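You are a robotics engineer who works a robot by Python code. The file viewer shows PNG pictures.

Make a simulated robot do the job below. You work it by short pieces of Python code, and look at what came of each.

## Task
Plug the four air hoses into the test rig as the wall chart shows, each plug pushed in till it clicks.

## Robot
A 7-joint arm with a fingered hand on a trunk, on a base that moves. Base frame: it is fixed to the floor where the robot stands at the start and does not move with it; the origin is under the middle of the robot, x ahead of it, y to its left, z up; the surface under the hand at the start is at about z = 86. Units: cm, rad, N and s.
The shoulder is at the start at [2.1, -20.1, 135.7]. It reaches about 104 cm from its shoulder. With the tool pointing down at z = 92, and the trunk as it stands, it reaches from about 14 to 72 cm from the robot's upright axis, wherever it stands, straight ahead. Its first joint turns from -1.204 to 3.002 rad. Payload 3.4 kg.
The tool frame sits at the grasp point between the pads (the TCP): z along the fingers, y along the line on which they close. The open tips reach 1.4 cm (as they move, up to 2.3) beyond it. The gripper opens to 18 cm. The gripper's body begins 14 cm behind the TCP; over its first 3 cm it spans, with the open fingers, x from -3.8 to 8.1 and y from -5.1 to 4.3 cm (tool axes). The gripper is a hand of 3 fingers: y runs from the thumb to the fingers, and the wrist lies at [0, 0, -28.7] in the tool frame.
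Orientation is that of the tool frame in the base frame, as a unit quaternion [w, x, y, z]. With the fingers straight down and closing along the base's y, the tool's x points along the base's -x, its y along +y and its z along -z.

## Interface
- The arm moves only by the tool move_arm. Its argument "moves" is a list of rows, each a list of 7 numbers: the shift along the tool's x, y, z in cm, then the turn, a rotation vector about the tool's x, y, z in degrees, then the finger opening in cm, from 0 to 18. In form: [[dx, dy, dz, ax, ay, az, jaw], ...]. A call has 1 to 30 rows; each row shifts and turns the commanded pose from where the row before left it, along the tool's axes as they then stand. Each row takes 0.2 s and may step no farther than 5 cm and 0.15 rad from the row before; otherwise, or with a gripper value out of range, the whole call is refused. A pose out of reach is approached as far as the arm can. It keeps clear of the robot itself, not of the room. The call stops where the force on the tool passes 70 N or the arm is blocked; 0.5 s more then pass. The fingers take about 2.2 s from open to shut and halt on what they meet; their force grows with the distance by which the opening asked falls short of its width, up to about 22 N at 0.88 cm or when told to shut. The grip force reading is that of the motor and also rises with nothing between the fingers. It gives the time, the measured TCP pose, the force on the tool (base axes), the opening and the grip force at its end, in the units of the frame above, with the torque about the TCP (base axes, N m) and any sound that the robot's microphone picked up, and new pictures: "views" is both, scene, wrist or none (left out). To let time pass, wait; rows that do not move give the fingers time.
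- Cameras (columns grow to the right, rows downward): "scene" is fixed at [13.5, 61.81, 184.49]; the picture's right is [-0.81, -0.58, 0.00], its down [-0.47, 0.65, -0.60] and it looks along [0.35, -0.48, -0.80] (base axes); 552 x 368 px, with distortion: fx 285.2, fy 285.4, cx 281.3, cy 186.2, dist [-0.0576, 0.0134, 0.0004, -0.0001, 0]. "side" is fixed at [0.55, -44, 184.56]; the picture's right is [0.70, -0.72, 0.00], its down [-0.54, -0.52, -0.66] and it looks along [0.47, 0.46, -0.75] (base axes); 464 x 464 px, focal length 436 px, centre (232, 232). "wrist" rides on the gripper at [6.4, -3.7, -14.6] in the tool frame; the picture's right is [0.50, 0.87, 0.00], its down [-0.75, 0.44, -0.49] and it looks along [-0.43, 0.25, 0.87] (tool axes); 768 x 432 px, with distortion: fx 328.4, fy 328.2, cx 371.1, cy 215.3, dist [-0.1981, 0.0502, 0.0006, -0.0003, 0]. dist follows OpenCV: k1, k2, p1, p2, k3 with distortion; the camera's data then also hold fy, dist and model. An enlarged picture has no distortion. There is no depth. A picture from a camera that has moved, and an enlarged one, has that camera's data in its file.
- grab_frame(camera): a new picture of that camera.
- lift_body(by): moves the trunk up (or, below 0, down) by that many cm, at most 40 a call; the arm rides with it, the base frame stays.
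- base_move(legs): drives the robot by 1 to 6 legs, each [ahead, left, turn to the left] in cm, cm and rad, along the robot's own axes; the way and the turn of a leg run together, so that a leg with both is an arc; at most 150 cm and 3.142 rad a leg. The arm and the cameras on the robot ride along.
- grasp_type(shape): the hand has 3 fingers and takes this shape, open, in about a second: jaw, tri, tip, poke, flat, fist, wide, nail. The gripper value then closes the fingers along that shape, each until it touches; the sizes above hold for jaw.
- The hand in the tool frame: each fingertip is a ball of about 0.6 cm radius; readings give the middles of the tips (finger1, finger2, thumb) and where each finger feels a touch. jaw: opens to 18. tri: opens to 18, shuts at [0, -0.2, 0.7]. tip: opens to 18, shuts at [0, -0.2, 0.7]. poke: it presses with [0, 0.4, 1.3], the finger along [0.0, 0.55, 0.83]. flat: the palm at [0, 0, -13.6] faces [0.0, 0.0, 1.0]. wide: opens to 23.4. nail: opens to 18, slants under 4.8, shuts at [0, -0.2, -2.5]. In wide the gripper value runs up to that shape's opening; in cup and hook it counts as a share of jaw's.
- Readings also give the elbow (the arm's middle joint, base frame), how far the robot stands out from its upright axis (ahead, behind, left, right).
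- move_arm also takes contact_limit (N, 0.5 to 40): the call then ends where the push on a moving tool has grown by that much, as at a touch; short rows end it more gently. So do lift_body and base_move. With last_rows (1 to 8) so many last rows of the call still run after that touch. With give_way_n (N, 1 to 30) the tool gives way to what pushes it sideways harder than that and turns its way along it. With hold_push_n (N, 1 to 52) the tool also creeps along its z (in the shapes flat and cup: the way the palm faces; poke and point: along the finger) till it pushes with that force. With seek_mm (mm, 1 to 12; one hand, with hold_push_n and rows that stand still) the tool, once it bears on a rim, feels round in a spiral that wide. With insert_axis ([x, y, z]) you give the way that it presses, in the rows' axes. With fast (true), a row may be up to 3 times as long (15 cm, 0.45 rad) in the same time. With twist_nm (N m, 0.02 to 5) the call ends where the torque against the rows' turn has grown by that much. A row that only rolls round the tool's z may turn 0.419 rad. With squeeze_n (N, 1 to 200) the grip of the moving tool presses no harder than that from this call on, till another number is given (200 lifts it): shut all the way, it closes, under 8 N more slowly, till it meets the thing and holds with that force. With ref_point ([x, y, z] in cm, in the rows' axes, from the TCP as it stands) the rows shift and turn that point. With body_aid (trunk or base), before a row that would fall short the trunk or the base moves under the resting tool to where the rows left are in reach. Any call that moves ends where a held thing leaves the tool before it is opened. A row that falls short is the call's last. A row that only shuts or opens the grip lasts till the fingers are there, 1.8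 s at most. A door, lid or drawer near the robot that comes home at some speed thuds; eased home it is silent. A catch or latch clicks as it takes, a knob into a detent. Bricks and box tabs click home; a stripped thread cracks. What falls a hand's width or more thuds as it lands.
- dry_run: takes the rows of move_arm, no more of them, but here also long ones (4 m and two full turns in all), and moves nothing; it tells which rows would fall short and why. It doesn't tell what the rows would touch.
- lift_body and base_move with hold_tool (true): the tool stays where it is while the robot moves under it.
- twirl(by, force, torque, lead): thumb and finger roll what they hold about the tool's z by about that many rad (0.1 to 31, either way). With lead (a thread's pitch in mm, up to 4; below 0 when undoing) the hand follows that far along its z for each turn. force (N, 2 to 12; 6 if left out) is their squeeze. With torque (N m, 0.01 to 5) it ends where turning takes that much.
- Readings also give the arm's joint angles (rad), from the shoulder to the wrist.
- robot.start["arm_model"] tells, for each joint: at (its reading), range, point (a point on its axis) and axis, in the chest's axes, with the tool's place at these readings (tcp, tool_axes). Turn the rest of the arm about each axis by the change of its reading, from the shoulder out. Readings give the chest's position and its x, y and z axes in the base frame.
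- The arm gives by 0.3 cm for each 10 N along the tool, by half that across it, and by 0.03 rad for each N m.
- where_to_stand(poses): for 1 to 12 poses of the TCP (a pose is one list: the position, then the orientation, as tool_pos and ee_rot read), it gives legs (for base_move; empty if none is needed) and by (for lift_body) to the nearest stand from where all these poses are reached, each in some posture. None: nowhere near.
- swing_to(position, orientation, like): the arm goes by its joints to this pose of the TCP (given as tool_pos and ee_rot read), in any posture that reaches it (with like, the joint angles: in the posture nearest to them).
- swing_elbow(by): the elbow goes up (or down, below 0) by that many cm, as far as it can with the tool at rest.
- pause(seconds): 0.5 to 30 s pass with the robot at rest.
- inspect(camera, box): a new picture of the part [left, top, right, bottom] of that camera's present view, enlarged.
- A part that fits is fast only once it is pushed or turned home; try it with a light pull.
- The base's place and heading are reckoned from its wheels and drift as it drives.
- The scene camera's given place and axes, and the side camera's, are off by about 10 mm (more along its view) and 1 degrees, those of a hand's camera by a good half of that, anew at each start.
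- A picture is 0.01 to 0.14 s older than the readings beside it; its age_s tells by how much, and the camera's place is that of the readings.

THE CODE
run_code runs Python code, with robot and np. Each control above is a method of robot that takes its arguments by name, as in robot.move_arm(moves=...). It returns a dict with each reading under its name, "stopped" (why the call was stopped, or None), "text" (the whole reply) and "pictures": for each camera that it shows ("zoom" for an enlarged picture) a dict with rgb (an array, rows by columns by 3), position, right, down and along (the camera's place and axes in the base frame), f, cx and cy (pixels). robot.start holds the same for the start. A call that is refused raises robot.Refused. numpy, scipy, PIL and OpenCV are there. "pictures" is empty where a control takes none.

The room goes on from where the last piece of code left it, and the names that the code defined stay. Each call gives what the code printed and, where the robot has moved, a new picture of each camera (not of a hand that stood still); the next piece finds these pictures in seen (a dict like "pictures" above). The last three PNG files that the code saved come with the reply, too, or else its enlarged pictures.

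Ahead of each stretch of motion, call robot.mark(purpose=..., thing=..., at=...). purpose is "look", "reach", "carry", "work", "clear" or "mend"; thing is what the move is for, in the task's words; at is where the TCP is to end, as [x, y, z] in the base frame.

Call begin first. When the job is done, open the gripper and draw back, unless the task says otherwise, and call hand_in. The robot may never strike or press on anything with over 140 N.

Request:
begin()

```text
The code runs in /workdir/runs/start0.
time_s: 0.0
tool_pos: [41.85, -42.26, 111.54]
ee_rot: [-0.001, 0.001, 1.0, 0.0]
contact_force: [0.7, 0.1, 0.9]
torque: [0.03, 0.03, 0.0]
finger_gap: 17.98
finger_force: 0.0
shape: jaw
fingertips: [[8.32, 4.77, 0.76], [-8.29, 4.76, 0.71], [0.04, -9.59, 0.73]]
joint angles: [1.267, 1.461, -1.094, 2.21, 1.642, -1.731, -0.824]
elbow: [9.26, -58.06, 134.8]
trunk travel left (down, up): [-46.3, 8.0]
robot x, y, heading: [-0.29, -0.03, -0.002]
stands out: [51.1, 25.7, 24.3, 66.3]
chest position: [0.27, -0.85, 135.67]
chest axes: [[1.0, 0.0, -0.005], [0.0, 1.0, 0.0058], [0.005, -0.0058, 1.0]]
at 0 s; pictures: scene, wrist, side
```

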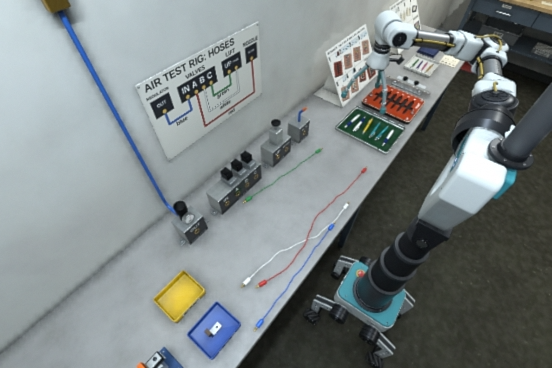

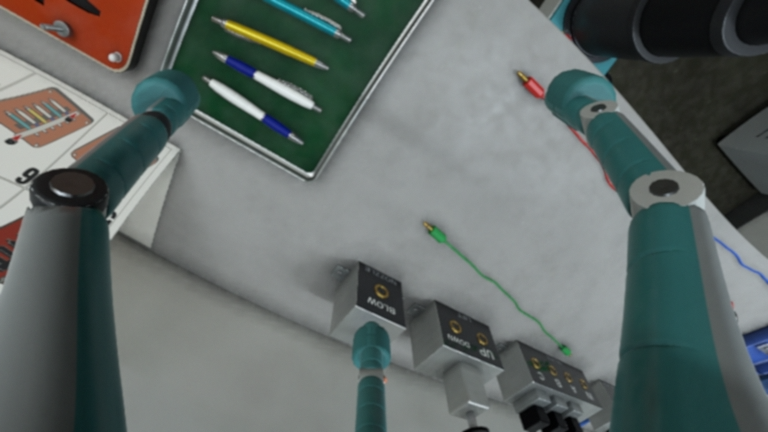

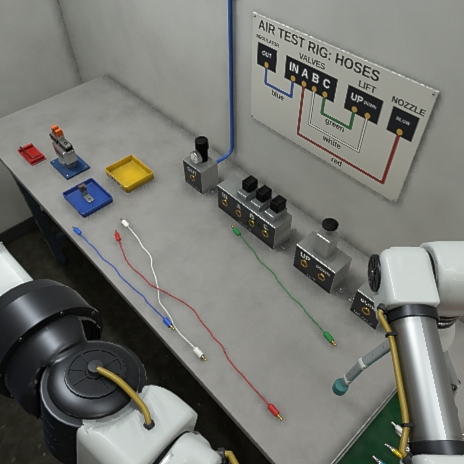

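```python
from PIL import Image
import cv2, json
print(robot.start.keys())
print(robot.start["arm_model"])
for k,v in robot.start["pictures"].items():
    print(k,{a:b for a,b in v.items() if a!='rgb'})
r=robot.inspect(camera="side",box=[240,0,450,210])
print(r['text'])
r=robot.inspect(camera="side",box=[170,120,310,260])
r=robot.inspect(camera="side",box=[270,210,410,350])
```

```text
dict_keys(['stopped', 'text', 'time_s', 'tool_pos', 'ee_rot', 'contact_force', 'torque', 'finger_gap', 'finger_force', 'shape', 'fingertips', 'joint angles', 'elbow', 'trunk travel left (down, up)', 'robot x, y, heading', 'stands out', 'chest position', 'chest axes', 'pictures', 'arm_model'])
{'at': [1.26746, 1.45997, -1.09432, 2.20959, 1.64218, -1.73172, -0.82449], 'range': [[-1.15192, 2.96706], [-0.40143, 2.56563], [-2.56563, 2.56563], [0.03491, 2.51327], [-2.86234, 2.86234], [-2.00713, 2.00713], [-3.00197, 3.00197]], 'point': [[1.77, -11.81, 0.13], [1.77, -19.3, 0.17], [2.99, -30.78, -0.14], [8.98, -57.24, -0.31], [19.35, -51.97, 1.74], [41.33, -40.6, 5.6], [41.36, -40.66, 0.1]], 'axis': [[0.0, -1.0, 0.0058], [-0.2971, -0.0056, -0.9548], [0.1056, -0.994, -0.0271], [-0.1712, -0.045, 0.9842], [0.7235, 0.6723, 0.1566], [0.6793, -0.7338, 0.0122], [0.0056, -0.0114, -0.9999]], 'slides': [False, False, False, False, False, False, False], 'tcp': [41.49, -40.92, -23.12], 'tool_axes': [[-1.0, -0.0005, -0.0056], [-0.0005, 0.9999, -0.0114], [0.0056, -0.0114, -0.9999]]}
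scene {'position': array([ 13.5 ,  61.81, 184.49]), 'right': array([-0.8128, -0.5825,  0.    ]), 'down': array([-0.4681,  0.6532, -0.5951]), 'along': array([ 0.3467, -0.4837, -0.8036]), 'f': 285.2, 'cx': 281.3, 'cy': 186.2, 'fy': 285.4, 'dist': array([-0.0576,  0.0134,  0.0004, -0.0001,  0.    ]), 'model': 'radial', 'age_s': 0.119}
wrist {'position': array([ 35.57, -45.93, 126.36]), 'right': array([-0.5   ,  0.8661,  0.0018]), 'down': array([0.7552, 0.435 , 0.4904]), 'along': array([ 0.4238,  0.2465, -0.8715]), 'f': 328.4, 'cx': 371.1, 'cy': 215.3, 'fy': 328.2, 'dist': array([-0.1981,  0.0502,  0.0006, -0.0003,  0.    ]), 'model': 'radial', 'age_s': 0.095}
side {'position': array([  0.55, -44.  , 184.56]), 'right': array([ 0.6959, -0.7182,  0.    ]), 'down': array([-0.5405, -0.5238, -0.6584]), 'along': array([ 0.4728,  0.4582, -0.7527]), 'f': 436.5, 'cx': 232.0, 'cy': 232.0, 'age_s': 0.105}
2.21 times; it has an f, cx and cy of its own
at 0 s; pictures: 002_zoom.png, 003_zoom.png, 004_zoom.png
```

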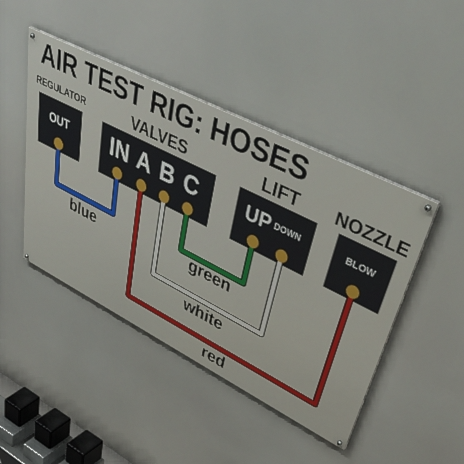

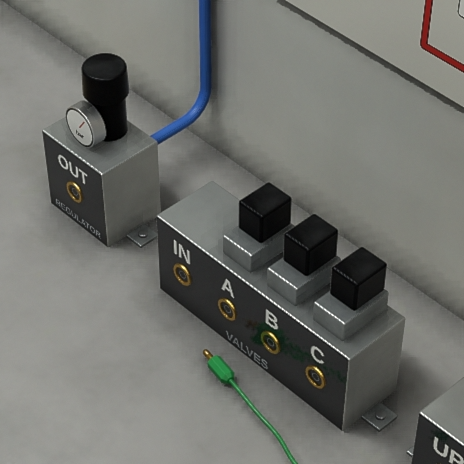

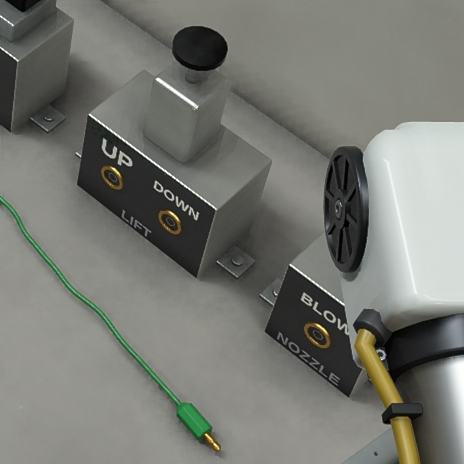

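```python
Z={}
def zoom(cam,box,name=None):
    r=robot.inspect(camera=cam,box=box)
    p=r['pictures']['zoom']
    if name: Z[name]=p
    return p
p=zoom('side',[60,200,220,370],'s_hoses')
print({a:b for a,b in p.items() if a!='rgb'},p['rgb'].shape)
p=zoom('scene',[220,130,390,340],'c_hoses')
print({a:b for a,b in p.items() if a!='rgb'},p['rgb'].shape)
p=zoom('wrist',[310,200,630,430],'w_rig')
print({a:b for a,b in p.items() if a!='rgb'},p['rgb'].shape)
```

```text
{'position': array([  0.55, -44.  , 184.56]), 'right': array([ 0.6959, -0.7182,  0.    ]), 'down': array([-0.5405, -0.5238, -0.6584]), 'along': array([ 0.4728,  0.4582, -0.7527]), 'f': 1191.5, 'cx': 483.1, 'cy': 87.3, 'age_s': 0.105} (464, 464, 3)
{'position': array([ 13.5 ,  61.81, 184.49]), 'right': array([-0.8128, -0.5825,  0.    ]), 'down': array([-0.4681,  0.6532, -0.5951]), 'along': array([ 0.3467, -0.4837, -0.8036]), 'f': 495.9, 'cx': 233.4, 'cy': 98.7, 'age_s': 0.119} (372, 552, 3)
{'position': array([ 35.57, -45.93, 126.36]), 'right': array([-0.5   ,  0.8661,  0.0018]), 'down': array([0.7552, 0.435 , 0.4904]), 'along': array([ 0.4238,  0.2465, -0.8715]), 'f': 507.1, 'cx': 189.7, 'cy': 27.3, 'age_s': 0.095} (435, 768, 3)
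at 0 s; pictures: 005_zoom.png, 006_zoom.png, 007_zoom.png
```

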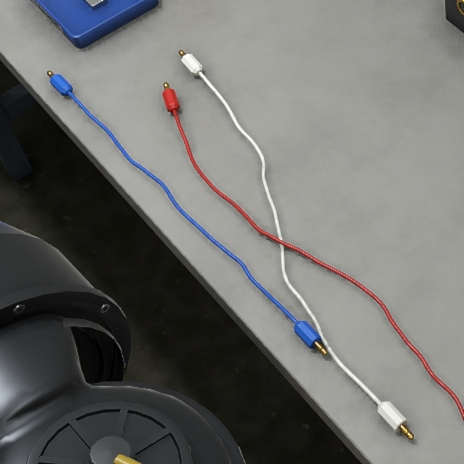

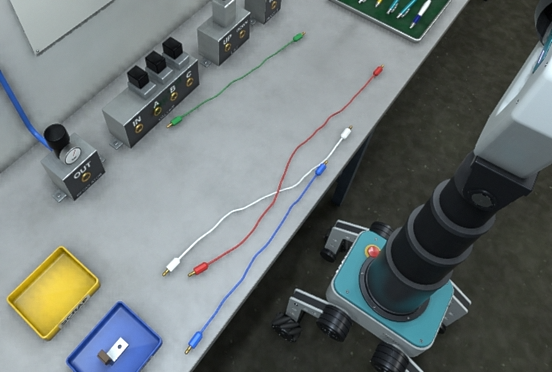

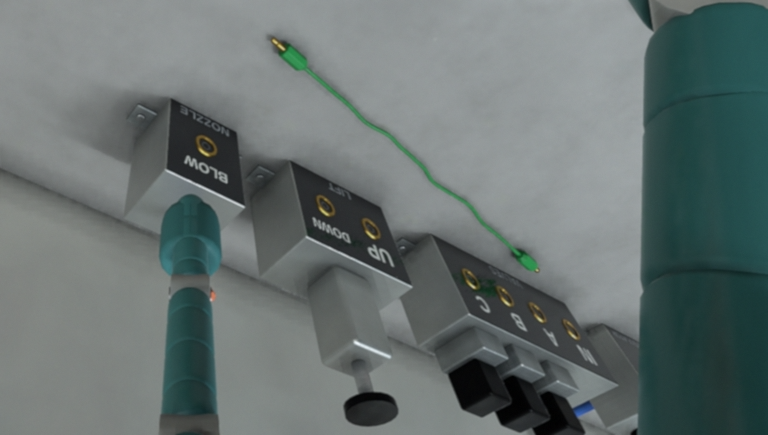

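```python
import os
from scipy.spatial.transform import Rotation as Rot
from scipy.optimize import least_squares
np.set_printoptions(precision=3,suppress=True,linewidth=160)
def camR(p): return np.array([p['right'],p['down'],p['along']],float)
def proj(p,X):
    X=np.atleast_2d(np.array(X,float)); c=(X-p['position'])@camR(p).T
    x=c[:,0]/c[:,2]; y=c[:,1]/c[:,2]
    if 'dist' in p and p['dist'] is not None:
        k1,k2,p1,p2,k3=p['dist']; r2=x*x+y*y; s=1+k1*r2+k2*r2*r2+k3*r2**3
        x,y=x*s+2*p1*x*y+p2*(r2+2*x*x), y*s+p1*(r2+2*y*y)+2*p2*x*y
    return np.stack([p['f']*x+p['cx'],p.get('fy',p['f'])*y+p['cy']],1).squeeze()
def norm_xy(p,uv):
    x=(uv[0]-p['cx'])/p['f']; y=(uv[1]-p['cy'])/p.get('fy',p['f'])
    if 'dist' in p and p['dist'] is not None:
        k1,k2,p1,p2,k3=p['dist']; x0,y0=x,y
        for i in range(50):
            r2=x*x+y*y; s=1+k1*r2+k2*r2*r2+k3*r2**3
            x,y=(x0-(2*p1*x*y+p2*(r2+2*x*x)))/s,(y0-(p1*(r2+2*y*y)+2*p2*x*y))/s
    return np.array([x,y])
def ray(p,uv):
    x,y=norm_xy(p,uv); d=camR(p).T@np.array([x,y,1.]); return np.array(p['position'],float),d/np.linalg.norm(d)
def onz(p,uv,z):
    o,d=ray(p,uv); return o+d*(z-o[2])/d[2]
def tri(obs):
    A=np.zeros((3,3));b=np.zeros(3)
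    for p,uv in obs:
        o,d=ray(p,uv); M=np.eye(3)-np.outer(d,d); A+=M;b+=M@o
    X=np.linalg.solve(A,b)
    return X,[float(np.linalg.norm(np.cross(X-ray(p,uv)[0],ray(p,uv)[1]))) for p,uv in obs]
def sheet(names,fn,cols=2,size=None):
    ims=[Z[n]['rgb'] for n in names]
    h=max(i.shape[0] for i in ims); w=max(i.shape[1] for i in ims)
    rows=(len(ims)+cols-1)//cols
    S=np.zeros((rows*h,cols*w,3),np.uint8)
    for k,i in enumerate(ims):
        S[(k//cols)*h:(k//cols)*h+i.shape[0],(k%cols)*w:(k%cols)*w+i.shape[1]]=i
    Image.fromarray(S).save(fn)
zoom('side',[65,205,142,282],'s1')
zoom('side',[145,300,222,377],'s2')
zoom('side',[210,185,287,262],'s3')
zoom('side',[295,280,372,357],'s4')
zoom('side',[235,370,312,447],'s5')
zoom('side',[165,135,242,212],'s6')
sheet(['s1','s2','s3','s4'],'a.png')
sheet(['s5','s6'],'b.png')
```

```text
at 0 s; pictures: a.png, b.png
```

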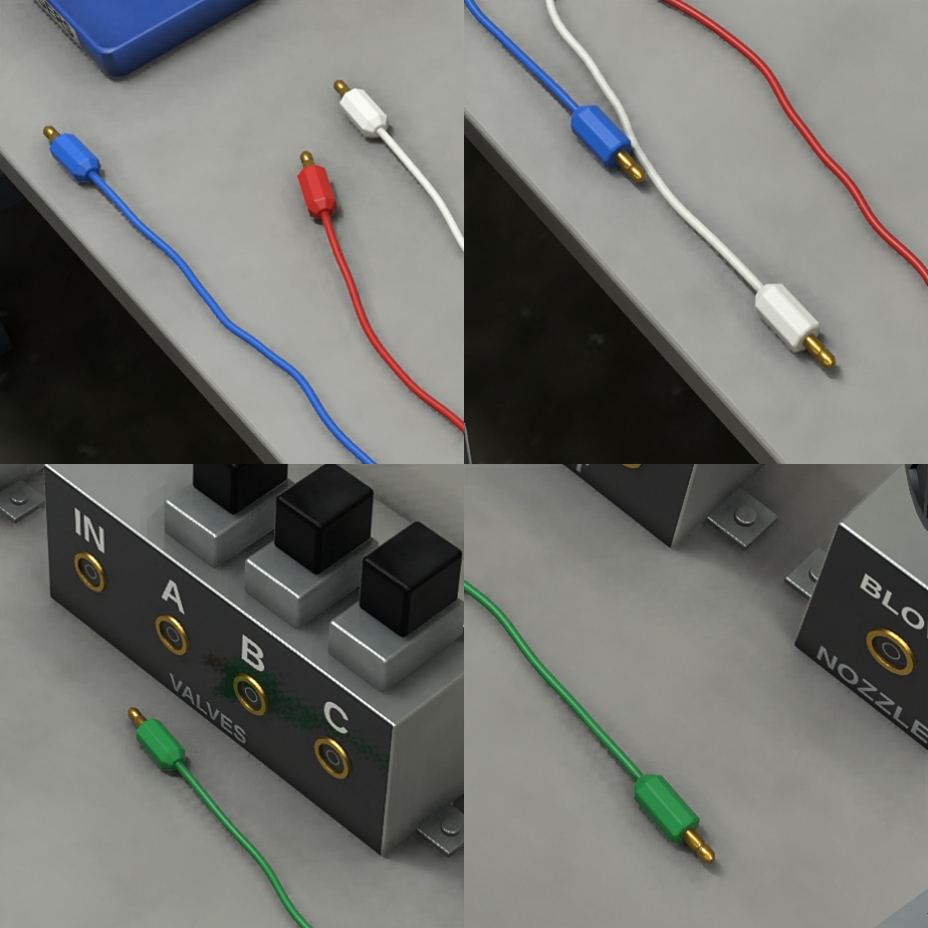

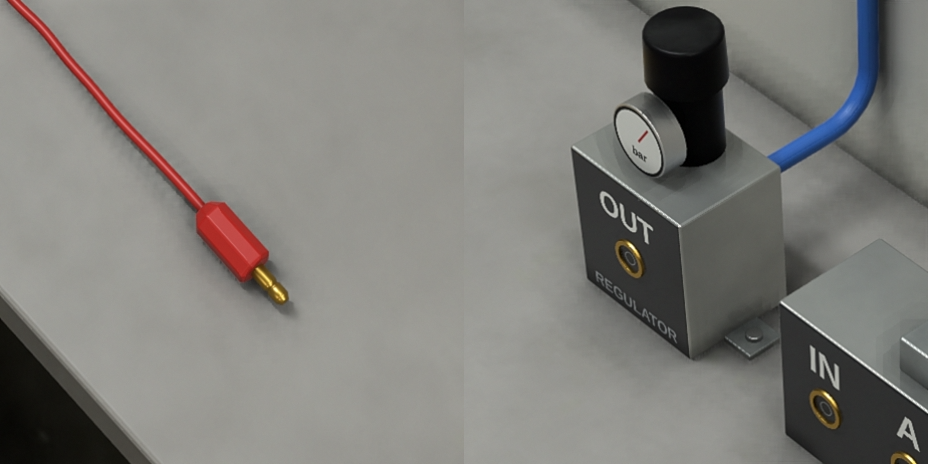

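```python
zoom('scene',[160,190,252,251],'c1')
zoom('scene',[200,150,292,211],'c2')
zoom('scene',[250,110,342,171],'c3')
zoom('scene',[230,272,322,333],'c4')
zoom('scene',[295,160,387,240],'c5')
zoom('side',[285,225,362,302],'s7')
sheet(['c1','c2','c3','c4'],'a.png')
sheet(['c5','s7'],'b.png')
zoom('wrist',[325,215,505,345],'w1')
zoom('wrist',[470,320,630,410],'w2')
sheet(['w1','w2'],'c.png',cols=1)
for k in ['c1','c2','c3','c4','c5','s7','w1','w2']: print(k,Z[k]['rgb'].shape)
```

```text
c1 (372, 552, 3)
c2 (372, 552, 3)
c3 (372, 552, 3)
c4 (372, 552, 3)
c5 (372, 552, 3)
s7 (464, 464, 3)
w1 (435, 768, 3)
w2 (435, 768, 3)
at 0 s; pictures: a.png, b.png, c.png
```

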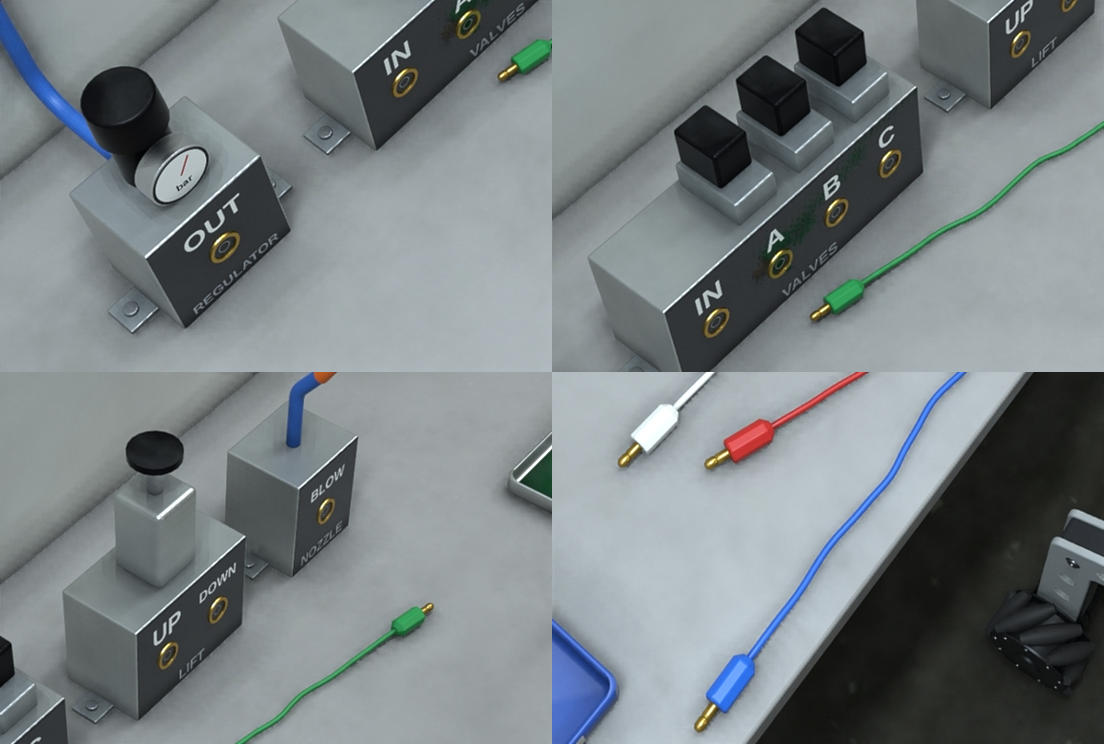

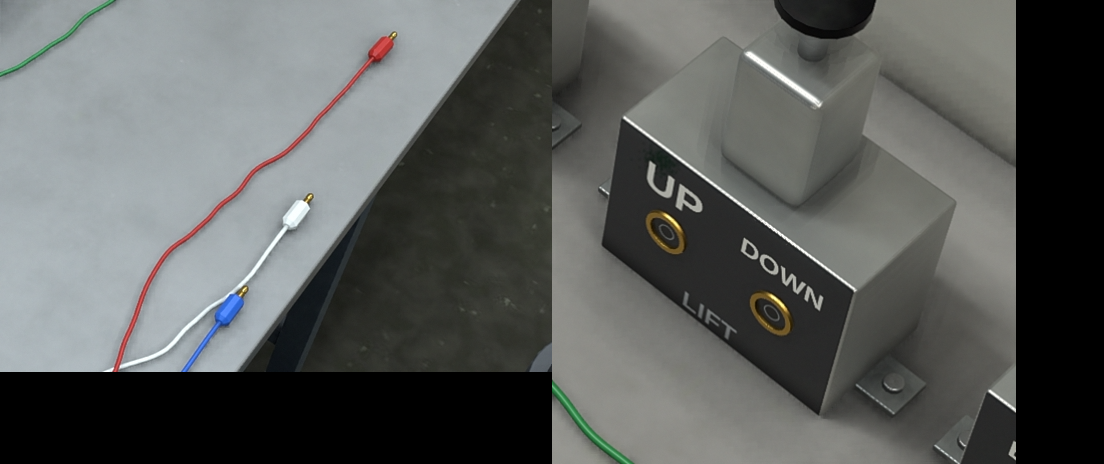

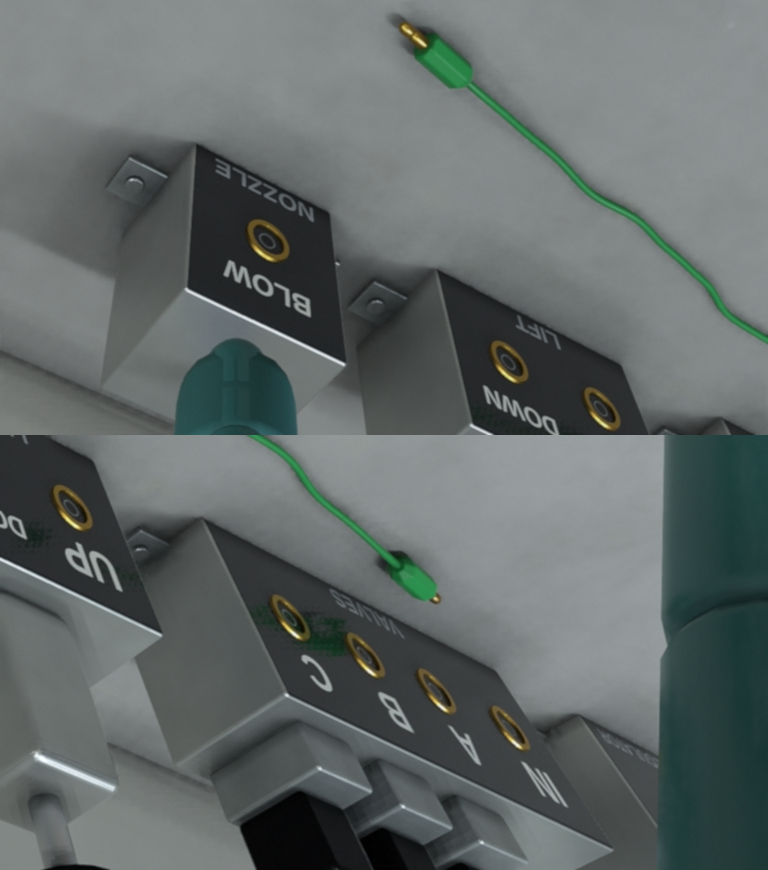

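```python
OBS={
'bL':[('s1',(48,130)),('c4',(148,355))],
'rL':[('s1',(305,155)),('c4',(156,93))],
'wL':[('s1',(339,85)),('c4',(70,92))],
'bR':[('s2',(176,177)),('c5',(246,289))],
'wR':[('s2',(368,363)),('c5',(310,196))],
'rR':[('s5',(284,299)),('c5',(395,34))],
'gL':[('s3',(133,248)),('c2',(262,318)),('w2',(437,165))],
'gR':[('s4',(247,395)),('c3',(431,234)),('w1',(404,27))],
'OUT':[('s6',(165,259)),('c1',(225,247))],
'IN':[('s3',(90,108)),('c2',(164,322)),('w2',(510,293))],
'A':[('s3',(171,171)),('c2',(228,264)),('w2',(436,256))],
'B':[('s3',(250,230)),('c2',(284,212)),('w2',(365,220))],
'C':[('s3',(332,294)),('c2',(338,163)),('w2',(290,183))],
'UP':[('s7',(113,232)),('c3',(169,283)),('w1',(602,409))],
'DOWN':[('s7',(218,313)),('c3',(218,238)),('w1',(509,361))],
'BLOW':[('s4',(426,187)),('c3',(326,139)),('w1',(268,241))],
'vTR':[('s3',(394,260)),('c2',(366,87)),('w2',(287,258))],
'vBR':[('s3',(383,391)),('c2',(370,172)),('w2',(203,83))],
'vTL':[('s6',(317,302)),('c2',(113,315)),('w2',(612,413))],
'vBL':[('s3',(51,132)),('c1',(376,149)),('w2',(495,233))],
'lTL':[('s7',(72,117)),('c3',(136,262)),('w2',(161,199))],
'lTR':[('s7',(303,291)),('c3',(246,165)),('w1',(472,425))],
'lBR':[('s7',(269,415)),('c3',(242,250)),('w1',(437,269))],
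'lBL':[('s7',(50,245)),('c3',(138,347)),('w1',(621,362))],
'nTL':[('s4',(376,59)),('c3',(298,116)),('w1',(345,364))],
'nBL':[('s4',(331,181)),('c3',(293,203)),('w1',(331,211))],
'nTR':[('c3',(358,64)),('w1',(186,289))],
'nBR':[('c3',(349,153)),('w1',(196,144))],
'rTR':[('s6',(217,226)),('c1',(260,156))],
'rBR':[('s6',(228,359)),('c1',(290,231))],
'rTL':[('s6',(108,147)),('c1',(146,259))],
'rBL':[('s6',(123,279)),('c1',(186,327))],
}
for k,o in OBS.items():
    X,e=tri([(Z[n],uv) for n,uv in o]); print(k,X,np.round(e,2))
def corr(p,d):
    # d: 3 shift (camera axes, cm), 3 turn (camera axes, rad)
    q=dict(p); R=camR(p); U,_,Vt=np.linalg.svd(R); R=U@Vt
    q['position']=np.array(p['position'],float)+R.T@d[:3]
    R2=Rot.from_rotvec(d[3:]).as_matrix()@R
    q['right'],q['down'],q['along']=R2
    return q
names=list(OBS); X0=np.array([tri([(Z[n],uv) for n,uv in OBS[k]])[0] for k in names])
ci={'s':0,'c':1,'w':2}
def res(v):
    D=v[:18].reshape(3,6); X=v[18:].reshape(-1,3); P=dict(zip(names,X)); r=[]
    cams={n:corr(Z[n],D[ci[n[0]]]) for n in set(n for o in OBS.values() for n,_ in o)}
    for k in names:
        for n,uv in OBS[k]: r+=list((proj(cams[n],P[k])-uv)/1.5)
    for i,s in enumerate([1,1,.55]):
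        r+=list(D[i,:3]/(np.array([.6,.6,1.0])*s))+list(D[i,3:]/(0.012*s))
    b=np.array([P[k][2] for k in names if k[1:2]=='B' and len(k)==3]); r+=list((b-b.mean())/0.05); r.append((b.mean()-86)/0.7)
    t=np.array([P[k][2] for k in ['bL','rL','wL','bR','wR','rR','gL','gR']]); r+=list((t-t.mean())/0.1)
    for a in ['vTR','vTL','lTL','lTR','nTL','nTR','rTR','rTL']:
        r+=list((P[a][:2]-P[a[0]+'B'+a[2]][:2])/0.05)
    return np.array(r)
s=least_squares(res,np.r_[np.zeros(18),X0.ravel()])
D=s.x[:18].reshape(3,6); P=dict(zip(names,s.x[18:].reshape(-1,3)))
print(D,np.sqrt(np.mean(s.fun**2)))
for k in names: print(k,P[k])
```

```text
bL [30.434 53.329 84.78 ] [0.39 0.39]
rL [38.563 42.362 84.957] [0.29 0.29]
wL [42.72  45.203 84.784] [0.3 0.3]
bR [28.925  4.153 85.324] [0.31 0.31]
wR [28.882 -7.586 85.3  ] [0.27 0.27]
rR [ 30.98  -29.553  85.347] [0.26 0.26]
gL [63.404 18.267 86.787] [1.09 0.48 0.86]
gR [ 53.181 -27.39   85.905] [0.71 0.23 0.71]
OUT [68.297 39.714 88.993] [0.08 0.08]
IN [66.339 24.012 90.7  ] [1.05 0.48 0.84]
A [66.046 18.017 90.619] [0.98 0.44 0.78]
B [65.791 12.471 90.601] [0.93 0.41 0.75]
C [65.514  6.909 90.542] [0.9  0.39 0.72]
UP [64.813 -7.715 90.362] [0.74 0.28 0.6 ]
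DOWN [ 64.609 -13.758  90.138] [0.68 0.22 0.57]
BLOW [ 64.112 -28.023  89.765] [0.51 0.12 0.42]
vTR [65.45   3.446 95.55 ] [0.82 0.36 0.65]
vBR [65.612  3.53  85.921] [0.97 0.38 0.8 ]
vTL [66.642 27.378 95.645] [1.08 0.52 0.84]
vBL [66.714 27.432 86.175] [1.07 0.48 0.89]
lTL [65.198 -4.351 95.374] [0.77 0.32 0.62]
lTR [ 64.621 -17.223  95.147] [0.64 0.24 0.5 ]
lBR [ 64.648 -17.302  85.668] [0.72 0.2  0.65]
lBL [65.193 -4.329 85.796] [0.8  0.3  0.74]
nTL [ 64.465 -24.069  94.924] [0.5  0.14 0.42]
nBL [ 64.324 -24.127  85.458] [0.62 0.15 0.63]
nTR [ 63.96  -31.827  94.78 ] [0.02 0.02]
nBR [ 63.843 -31.828  85.161] [0.15 0.15]
rTR [68.212 35.157 94.116] [0.12 0.12]
rBR [68.376 35.256 84.365] [0.16 0.16]
rTL [68.711 44.171 93.94 ] [0.08 0.08]
rBL [68.779 44.183 84.424] [0.07 0.07]
[[ 0.115  0.038 -1.272  0.     0.009 -0.005]
 [-0.098 -0.383  0.044 -0.001 -0.011  0.004]
 [ 0.15  -0.075  0.653  0.004  0.008  0.007]] 0.4224764851811188
bL [29.155 52.577 86.976]
rL [37.192 41.778 86.975]
wL [41.252 44.546 86.924]
bR [27.755  3.906 86.963]
wR [27.682 -7.793 86.943]
rR [ 29.754 -29.645  86.958]
gL [62.757 17.72  87.013]
gR [ 52.289 -27.83   86.944]
OUT [66.488 39.123 90.848]
IN [65.691 23.489 90.863]
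A [65.377 17.482 90.83 ]
B [65.104 11.929 90.854]
C [64.79   6.352 90.869]
UP [63.985 -8.259 90.89 ]
DOWN [ 63.714 -14.277  90.779]
BLOW [ 63.011 -28.399  90.777]
vTR [64.796  2.938 95.805]
vBR [64.813  2.937 86.369]
vTL [66.046 26.891 95.755]
vBL [66.05  26.888 86.352]
lTL [64.397 -4.898 95.785]
lTR [ 63.711 -17.746  95.791]
lBR [ 63.719 -17.765  86.379]
lBL [64.376 -4.892 86.344]
nTL [ 63.361 -24.528  95.766]
nBL [ 63.332 -24.53   86.355]
nTR [ 62.967 -32.38   95.777]
nBR [ 62.957 -32.38   86.355]
rTR [66.516 34.67  95.793]
rBR [66.514 34.675 86.348]
rTL [66.908 43.523 95.765]
rBL [66.905 43.518 86.368]
at 0 s; pictures: none, as the robot has not moved
```

```python
def C(n): return corr(Z[n],D[ci[n[0]]])
zc=87.0
# tip, body front centre, hose exit
PL={'gR':('s4',(249,397),(223,365),(177,315)),
'gL':('s3',(131,246),(141,262),(179,300)),
'bL':('s1',(46,127),(58,142),(95,176)),
'rL':('s1',(305,152),(311,172),(325,214)),
'wL':('s1',(337,82),(348,97),(381,131)),
'bR':('s2',(178,180),(155,156),(113,110)),
'wR':('s2',(371,366),(344,339),(297,289)),
'rR':('s5',(287,302),(256,269),(202,207))}
for k,(n,a,b,c) in PL.items():
    A_,B_,C_=[onz(C(n),u,zc) for u in (a,b,c)]
    d=A_-C_
    print(k,A_,B_,C_,'tip',np.linalg.norm(A_-B_).round(2),'body',np.linalg.norm(B_-C_).round(2),'head',np.degrees(np.arctan2(d[1],d[0])).round(1))
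for n in ['s4','s5','w1','c4']:
    print(n,Z[n]['f'])
def crop(n,box,sc,fn):
    im=Image.fromarray(Z[n]['rgb']).crop(box); im=im.resize((im.width*sc,im.height*sc),Image.BICUBIC); im.save(fn)
crop('s5',(180,180,310,320),6,'a.png')
zoom('wrist',[400,205,470,255],'w3'); Image.fromarray(Z['w3']['rgb']).save('b.png')
zoom('wrist',[355,270,415,315],'w4'); Image.fromarray(Z['w4']['rgb']).save('c.png')
```

```text
gR [ 52.232 -27.979  87.   ] [ 52.663 -26.393  87.   ] [ 53.198 -23.7    87.   ] tip 1.64 body 2.75 head -102.7
gL [62.797 17.845 87.   ] [62.371 16.731 87.   ] [61.864 13.624 87.   ] tip 1.19 body 3.15 head 77.5
bL [29.214 52.822 87.   ] [29.076 51.498 87.   ] [29.105 48.195 87.   ] tip 1.33 body 3.3 head 88.6
rL [37.297 41.932 87.   ] [36.715 40.622 87.   ] [35.565 37.877 87.   ] tip 1.43 body 2.98 head 66.9
wL [41.283 44.688 87.   ] [41.044 43.426 87.   ] [40.795 40.317 87.   ] tip 1.28 body 3.12 head 83.6
bR [27.716  3.722 87.   ] [27.78   5.267 87.   ] [27.966  8.224 87.   ] tip 1.55 body 2.96 head -93.2
wR [27.653 -7.997 87.   ] [27.69  -6.398 87.   ] [27.844 -3.462 87.   ] tip 1.6 body 2.94 head -92.4
rR [ 29.734 -29.797  87.   ] [ 29.842 -28.243  87.   ] [ 30.16  -25.366  87.   ] tip 1.56 body 2.89 head -95.5
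s4 2630.6
s5 2630.6
w1 1026.6
c4 1685.0
at 0 s; pictures: a.png, b.png, c.png
```

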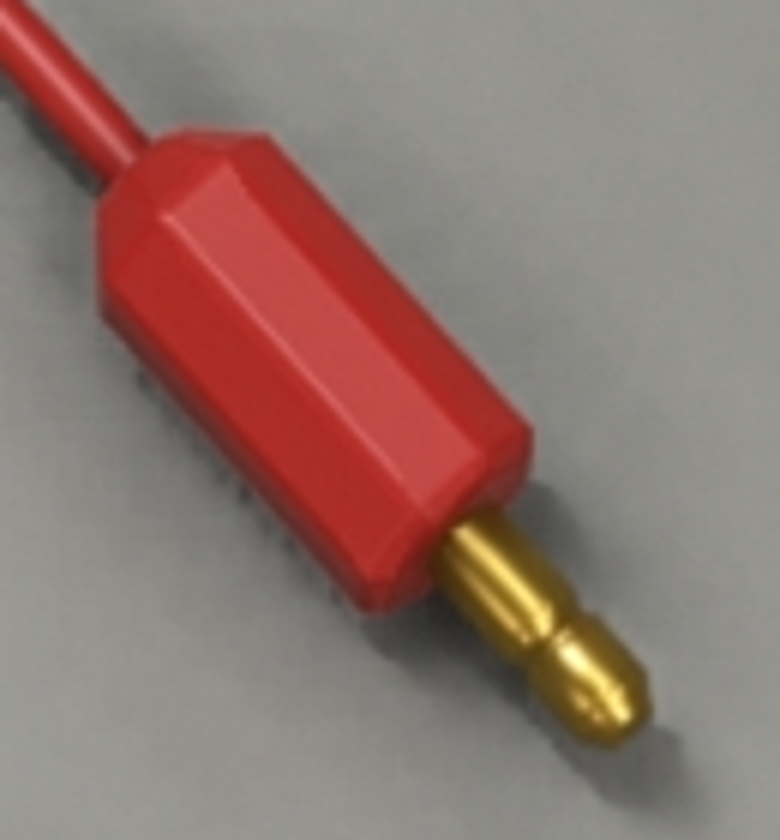

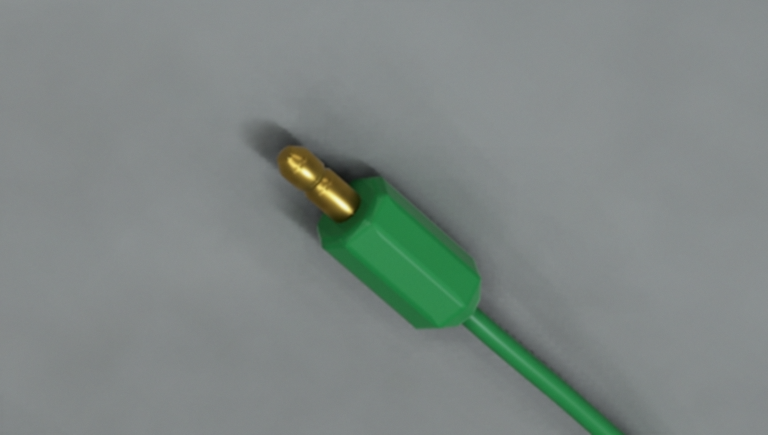

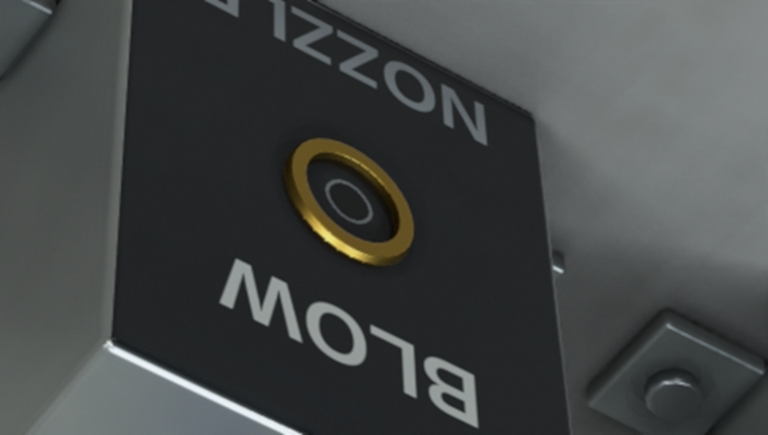

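```python
zoom('scene',[320,5,460,125],'h1'); zoom('side',[320,240,464,464],'h2')
Image.fromarray(Z['h1']['rgb']).resize((1104,744),Image.BICUBIC).save('a.png')
Image.fromarray(Z['h2']['rgb']).resize((928,928),Image.BICUBIC).save('b.png')
Image.fromarray(robot.start['pictures']['wrist']['rgb']).resize((1536,864),Image.BICUBIC).save('c.png')
print([m for m in dir(robot) if not m.startswith('_')])
```

```text
['Refused', 'start']
at 0 s; pictures: a.png, b.png, c.png
```

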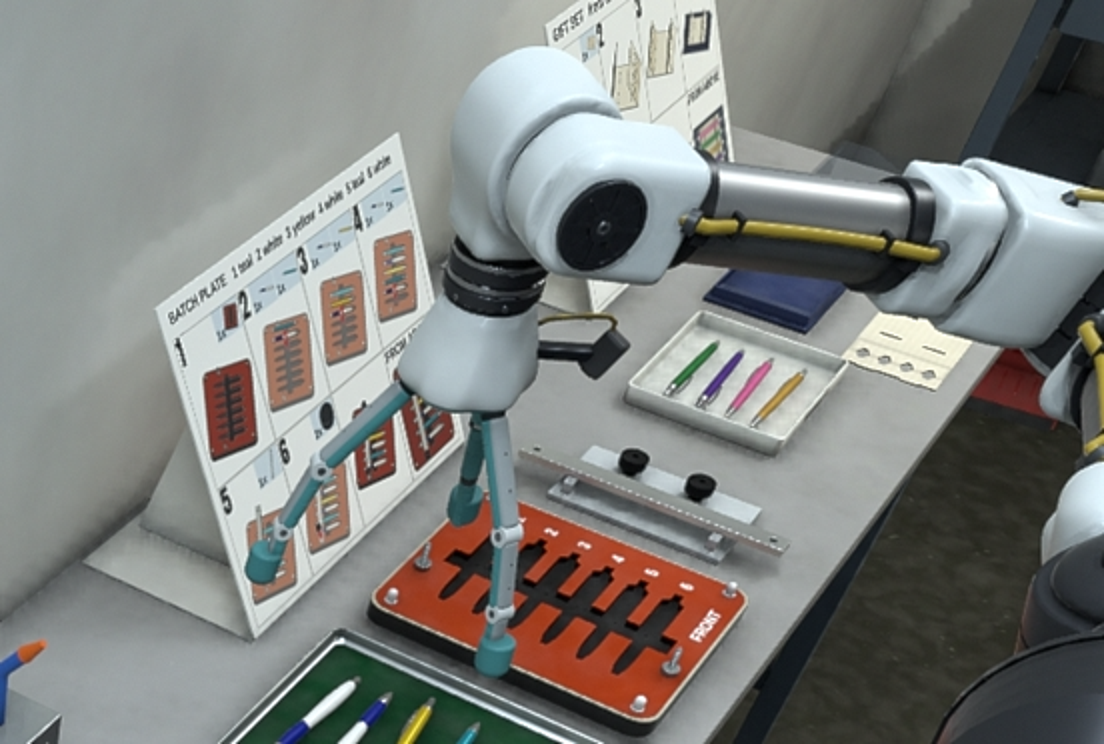

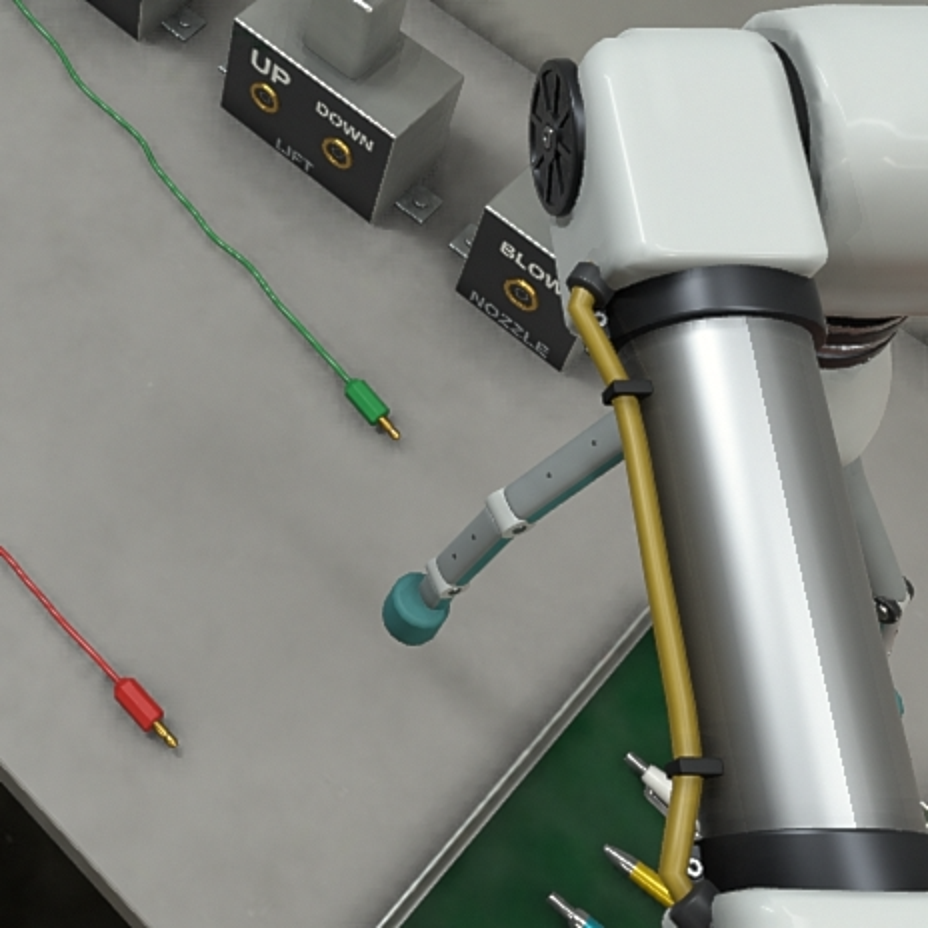

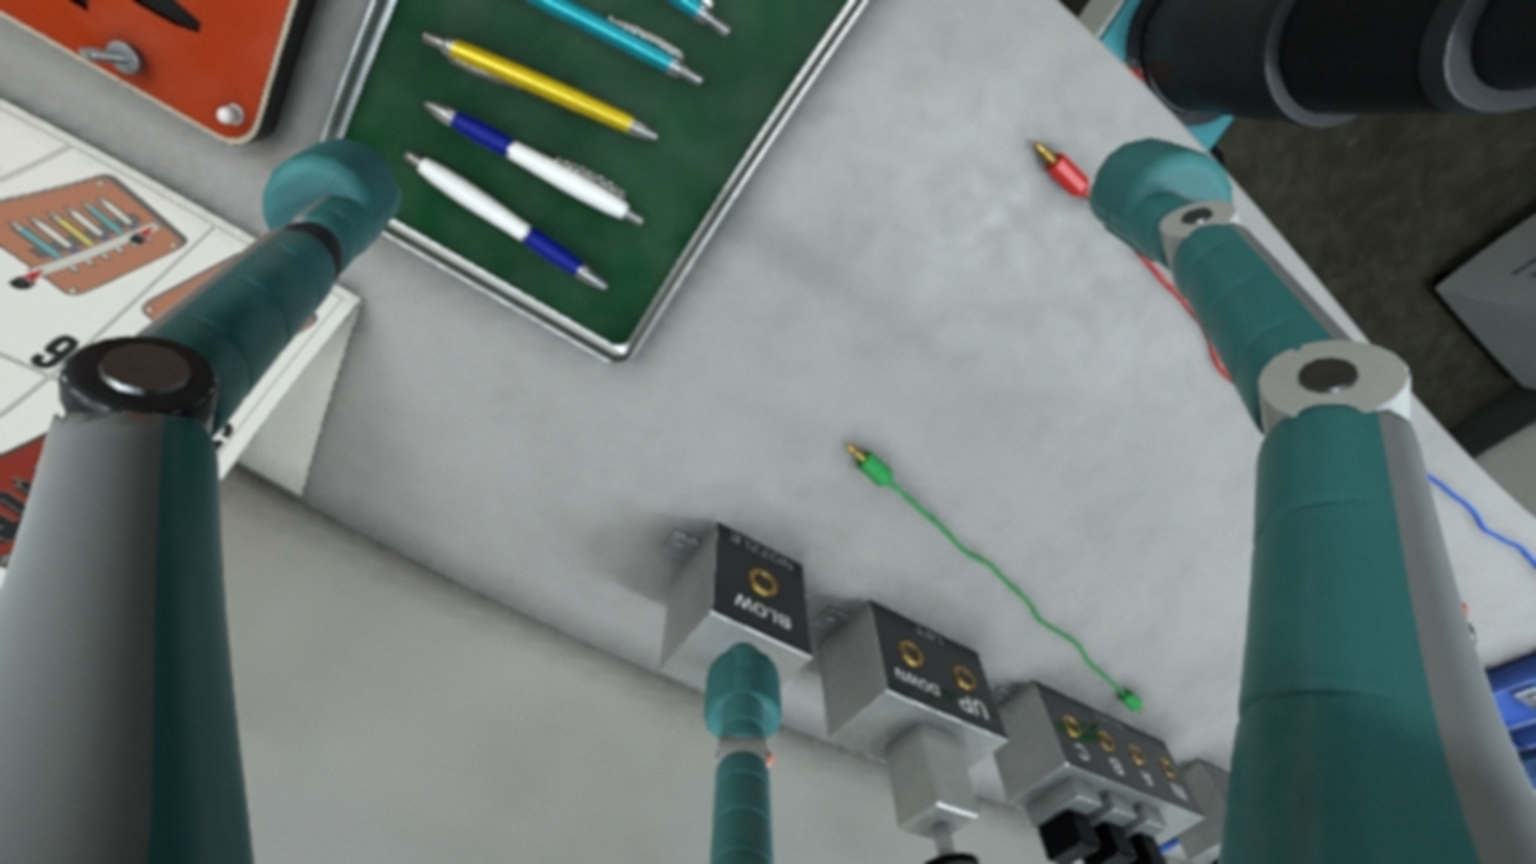

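```python
zoom('wrist',[311,315,431,395],'t1'); zoom('wrist',[105,55,235,135],'t2'); zoom('wrist',[520,55,650,135],'t3')
zoom('scene',[340,55,400,100],'t4')
def q2R(q): return Rot.from_quat([q[1],q[2],q[3],q[0]]).as_matrix()
def R2q(R):
    x,y,z,w=Rot.from_matrix(R).as_quat(); return [w,x,y,z]
st=robot.start
R0=q2R(st['ee_rot']); p0=np.array(st['tool_pos'])
for n in ['t1','t2','t3','t4']:
    im=Z[n]['rgb'].copy()
    for t in st['fingertips']:
        X=p0+R0@np.array(t); uv=proj(Z[n],X); dist=(X-Z[n]['position'])@Z[n]['along']
        cv2.circle(im,(int(uv[0]),int(uv[1])),int(0.6*Z[n]['f']/dist),(255,0,0),1)
    Z[n+'m']=dict(Z[n],rgb=im)
sheet(['t1m','t2m','t3m','t4m'],'a.png')
print(R0.T@(st['pictures']['wrist']['position']-p0), camR(st['pictures']['wrist'])@R0)
```

```text
[  6.302  -3.683 -14.807] [[ 0.502  0.865 -0.001]
 [-0.753  0.437 -0.492]
 [-0.425  0.247  0.871]]
at 0 s; pictures: a.png
```

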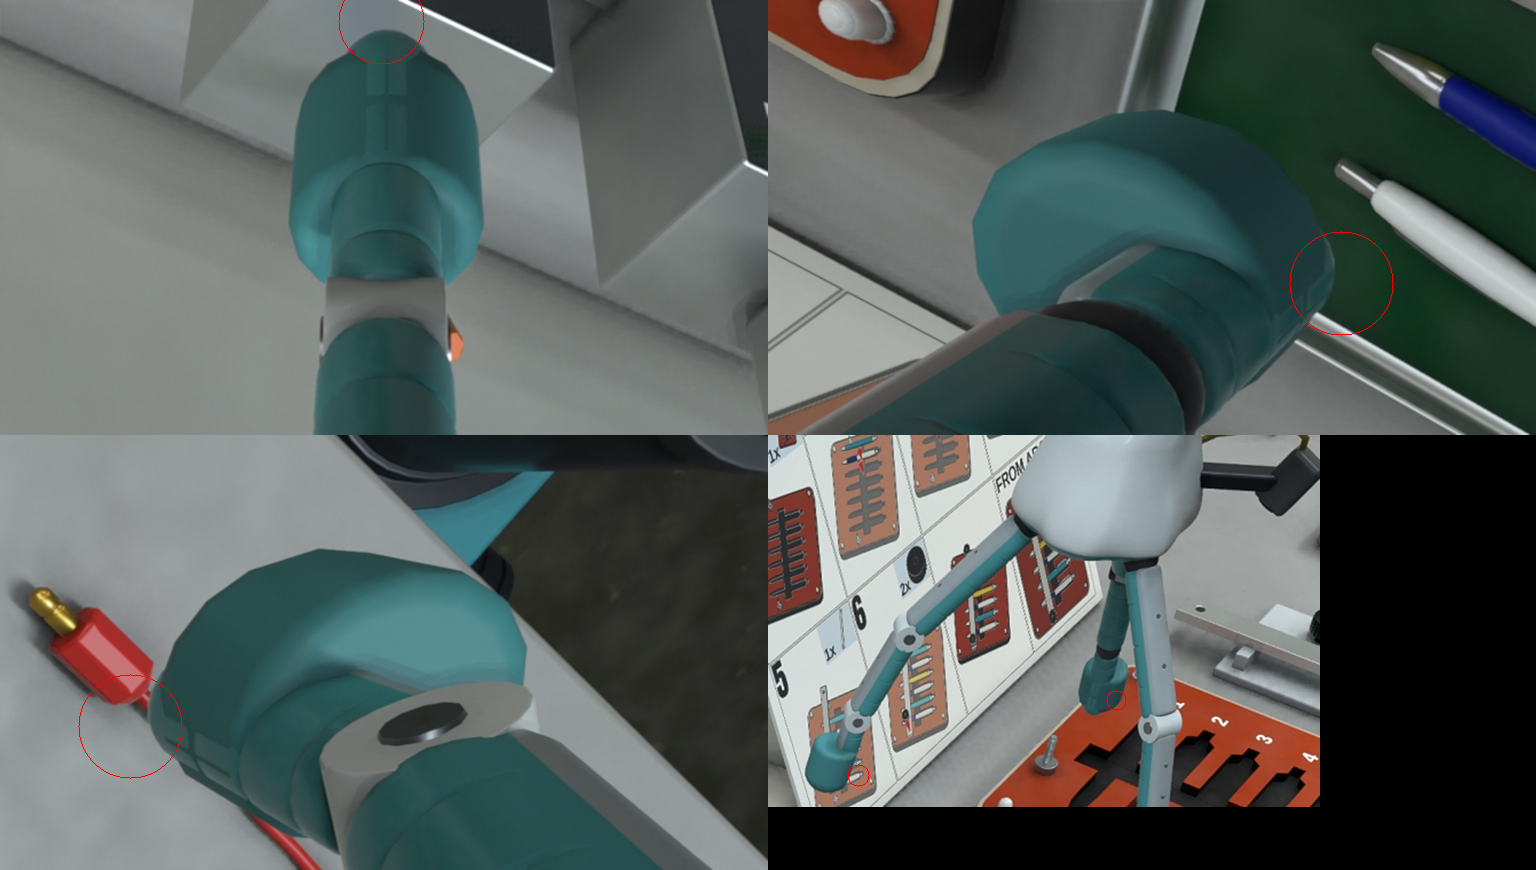

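```python
zoom('side',[310,335,390,415],'t5'); zoom('scene',[355,75,415,120],'t6')
for n,c in [('t1',2),('t2',2),('t3',2),('t4',1),('t5',0),('t6',1)]:
    im=Z[n]['rgb'].copy(); cam=corr(Z[n],D[c])
    for t in st['fingertips']:
        X=p0+R0@np.array(t); uv=proj(cam,X); dist=(X-cam['position'])@cam['along']
        cv2.circle(im,(int(uv[0]),int(uv[1])),int(0.6*cam['f']/dist),(255,0,0),1)
    Z[n+'m']=dict(Z[n],rgb=im)
sheet(['t1m','t2m','t3m','t4m','t5m','t6m'],'a.png')
```

```text
at 0 s; pictures: a.png
```

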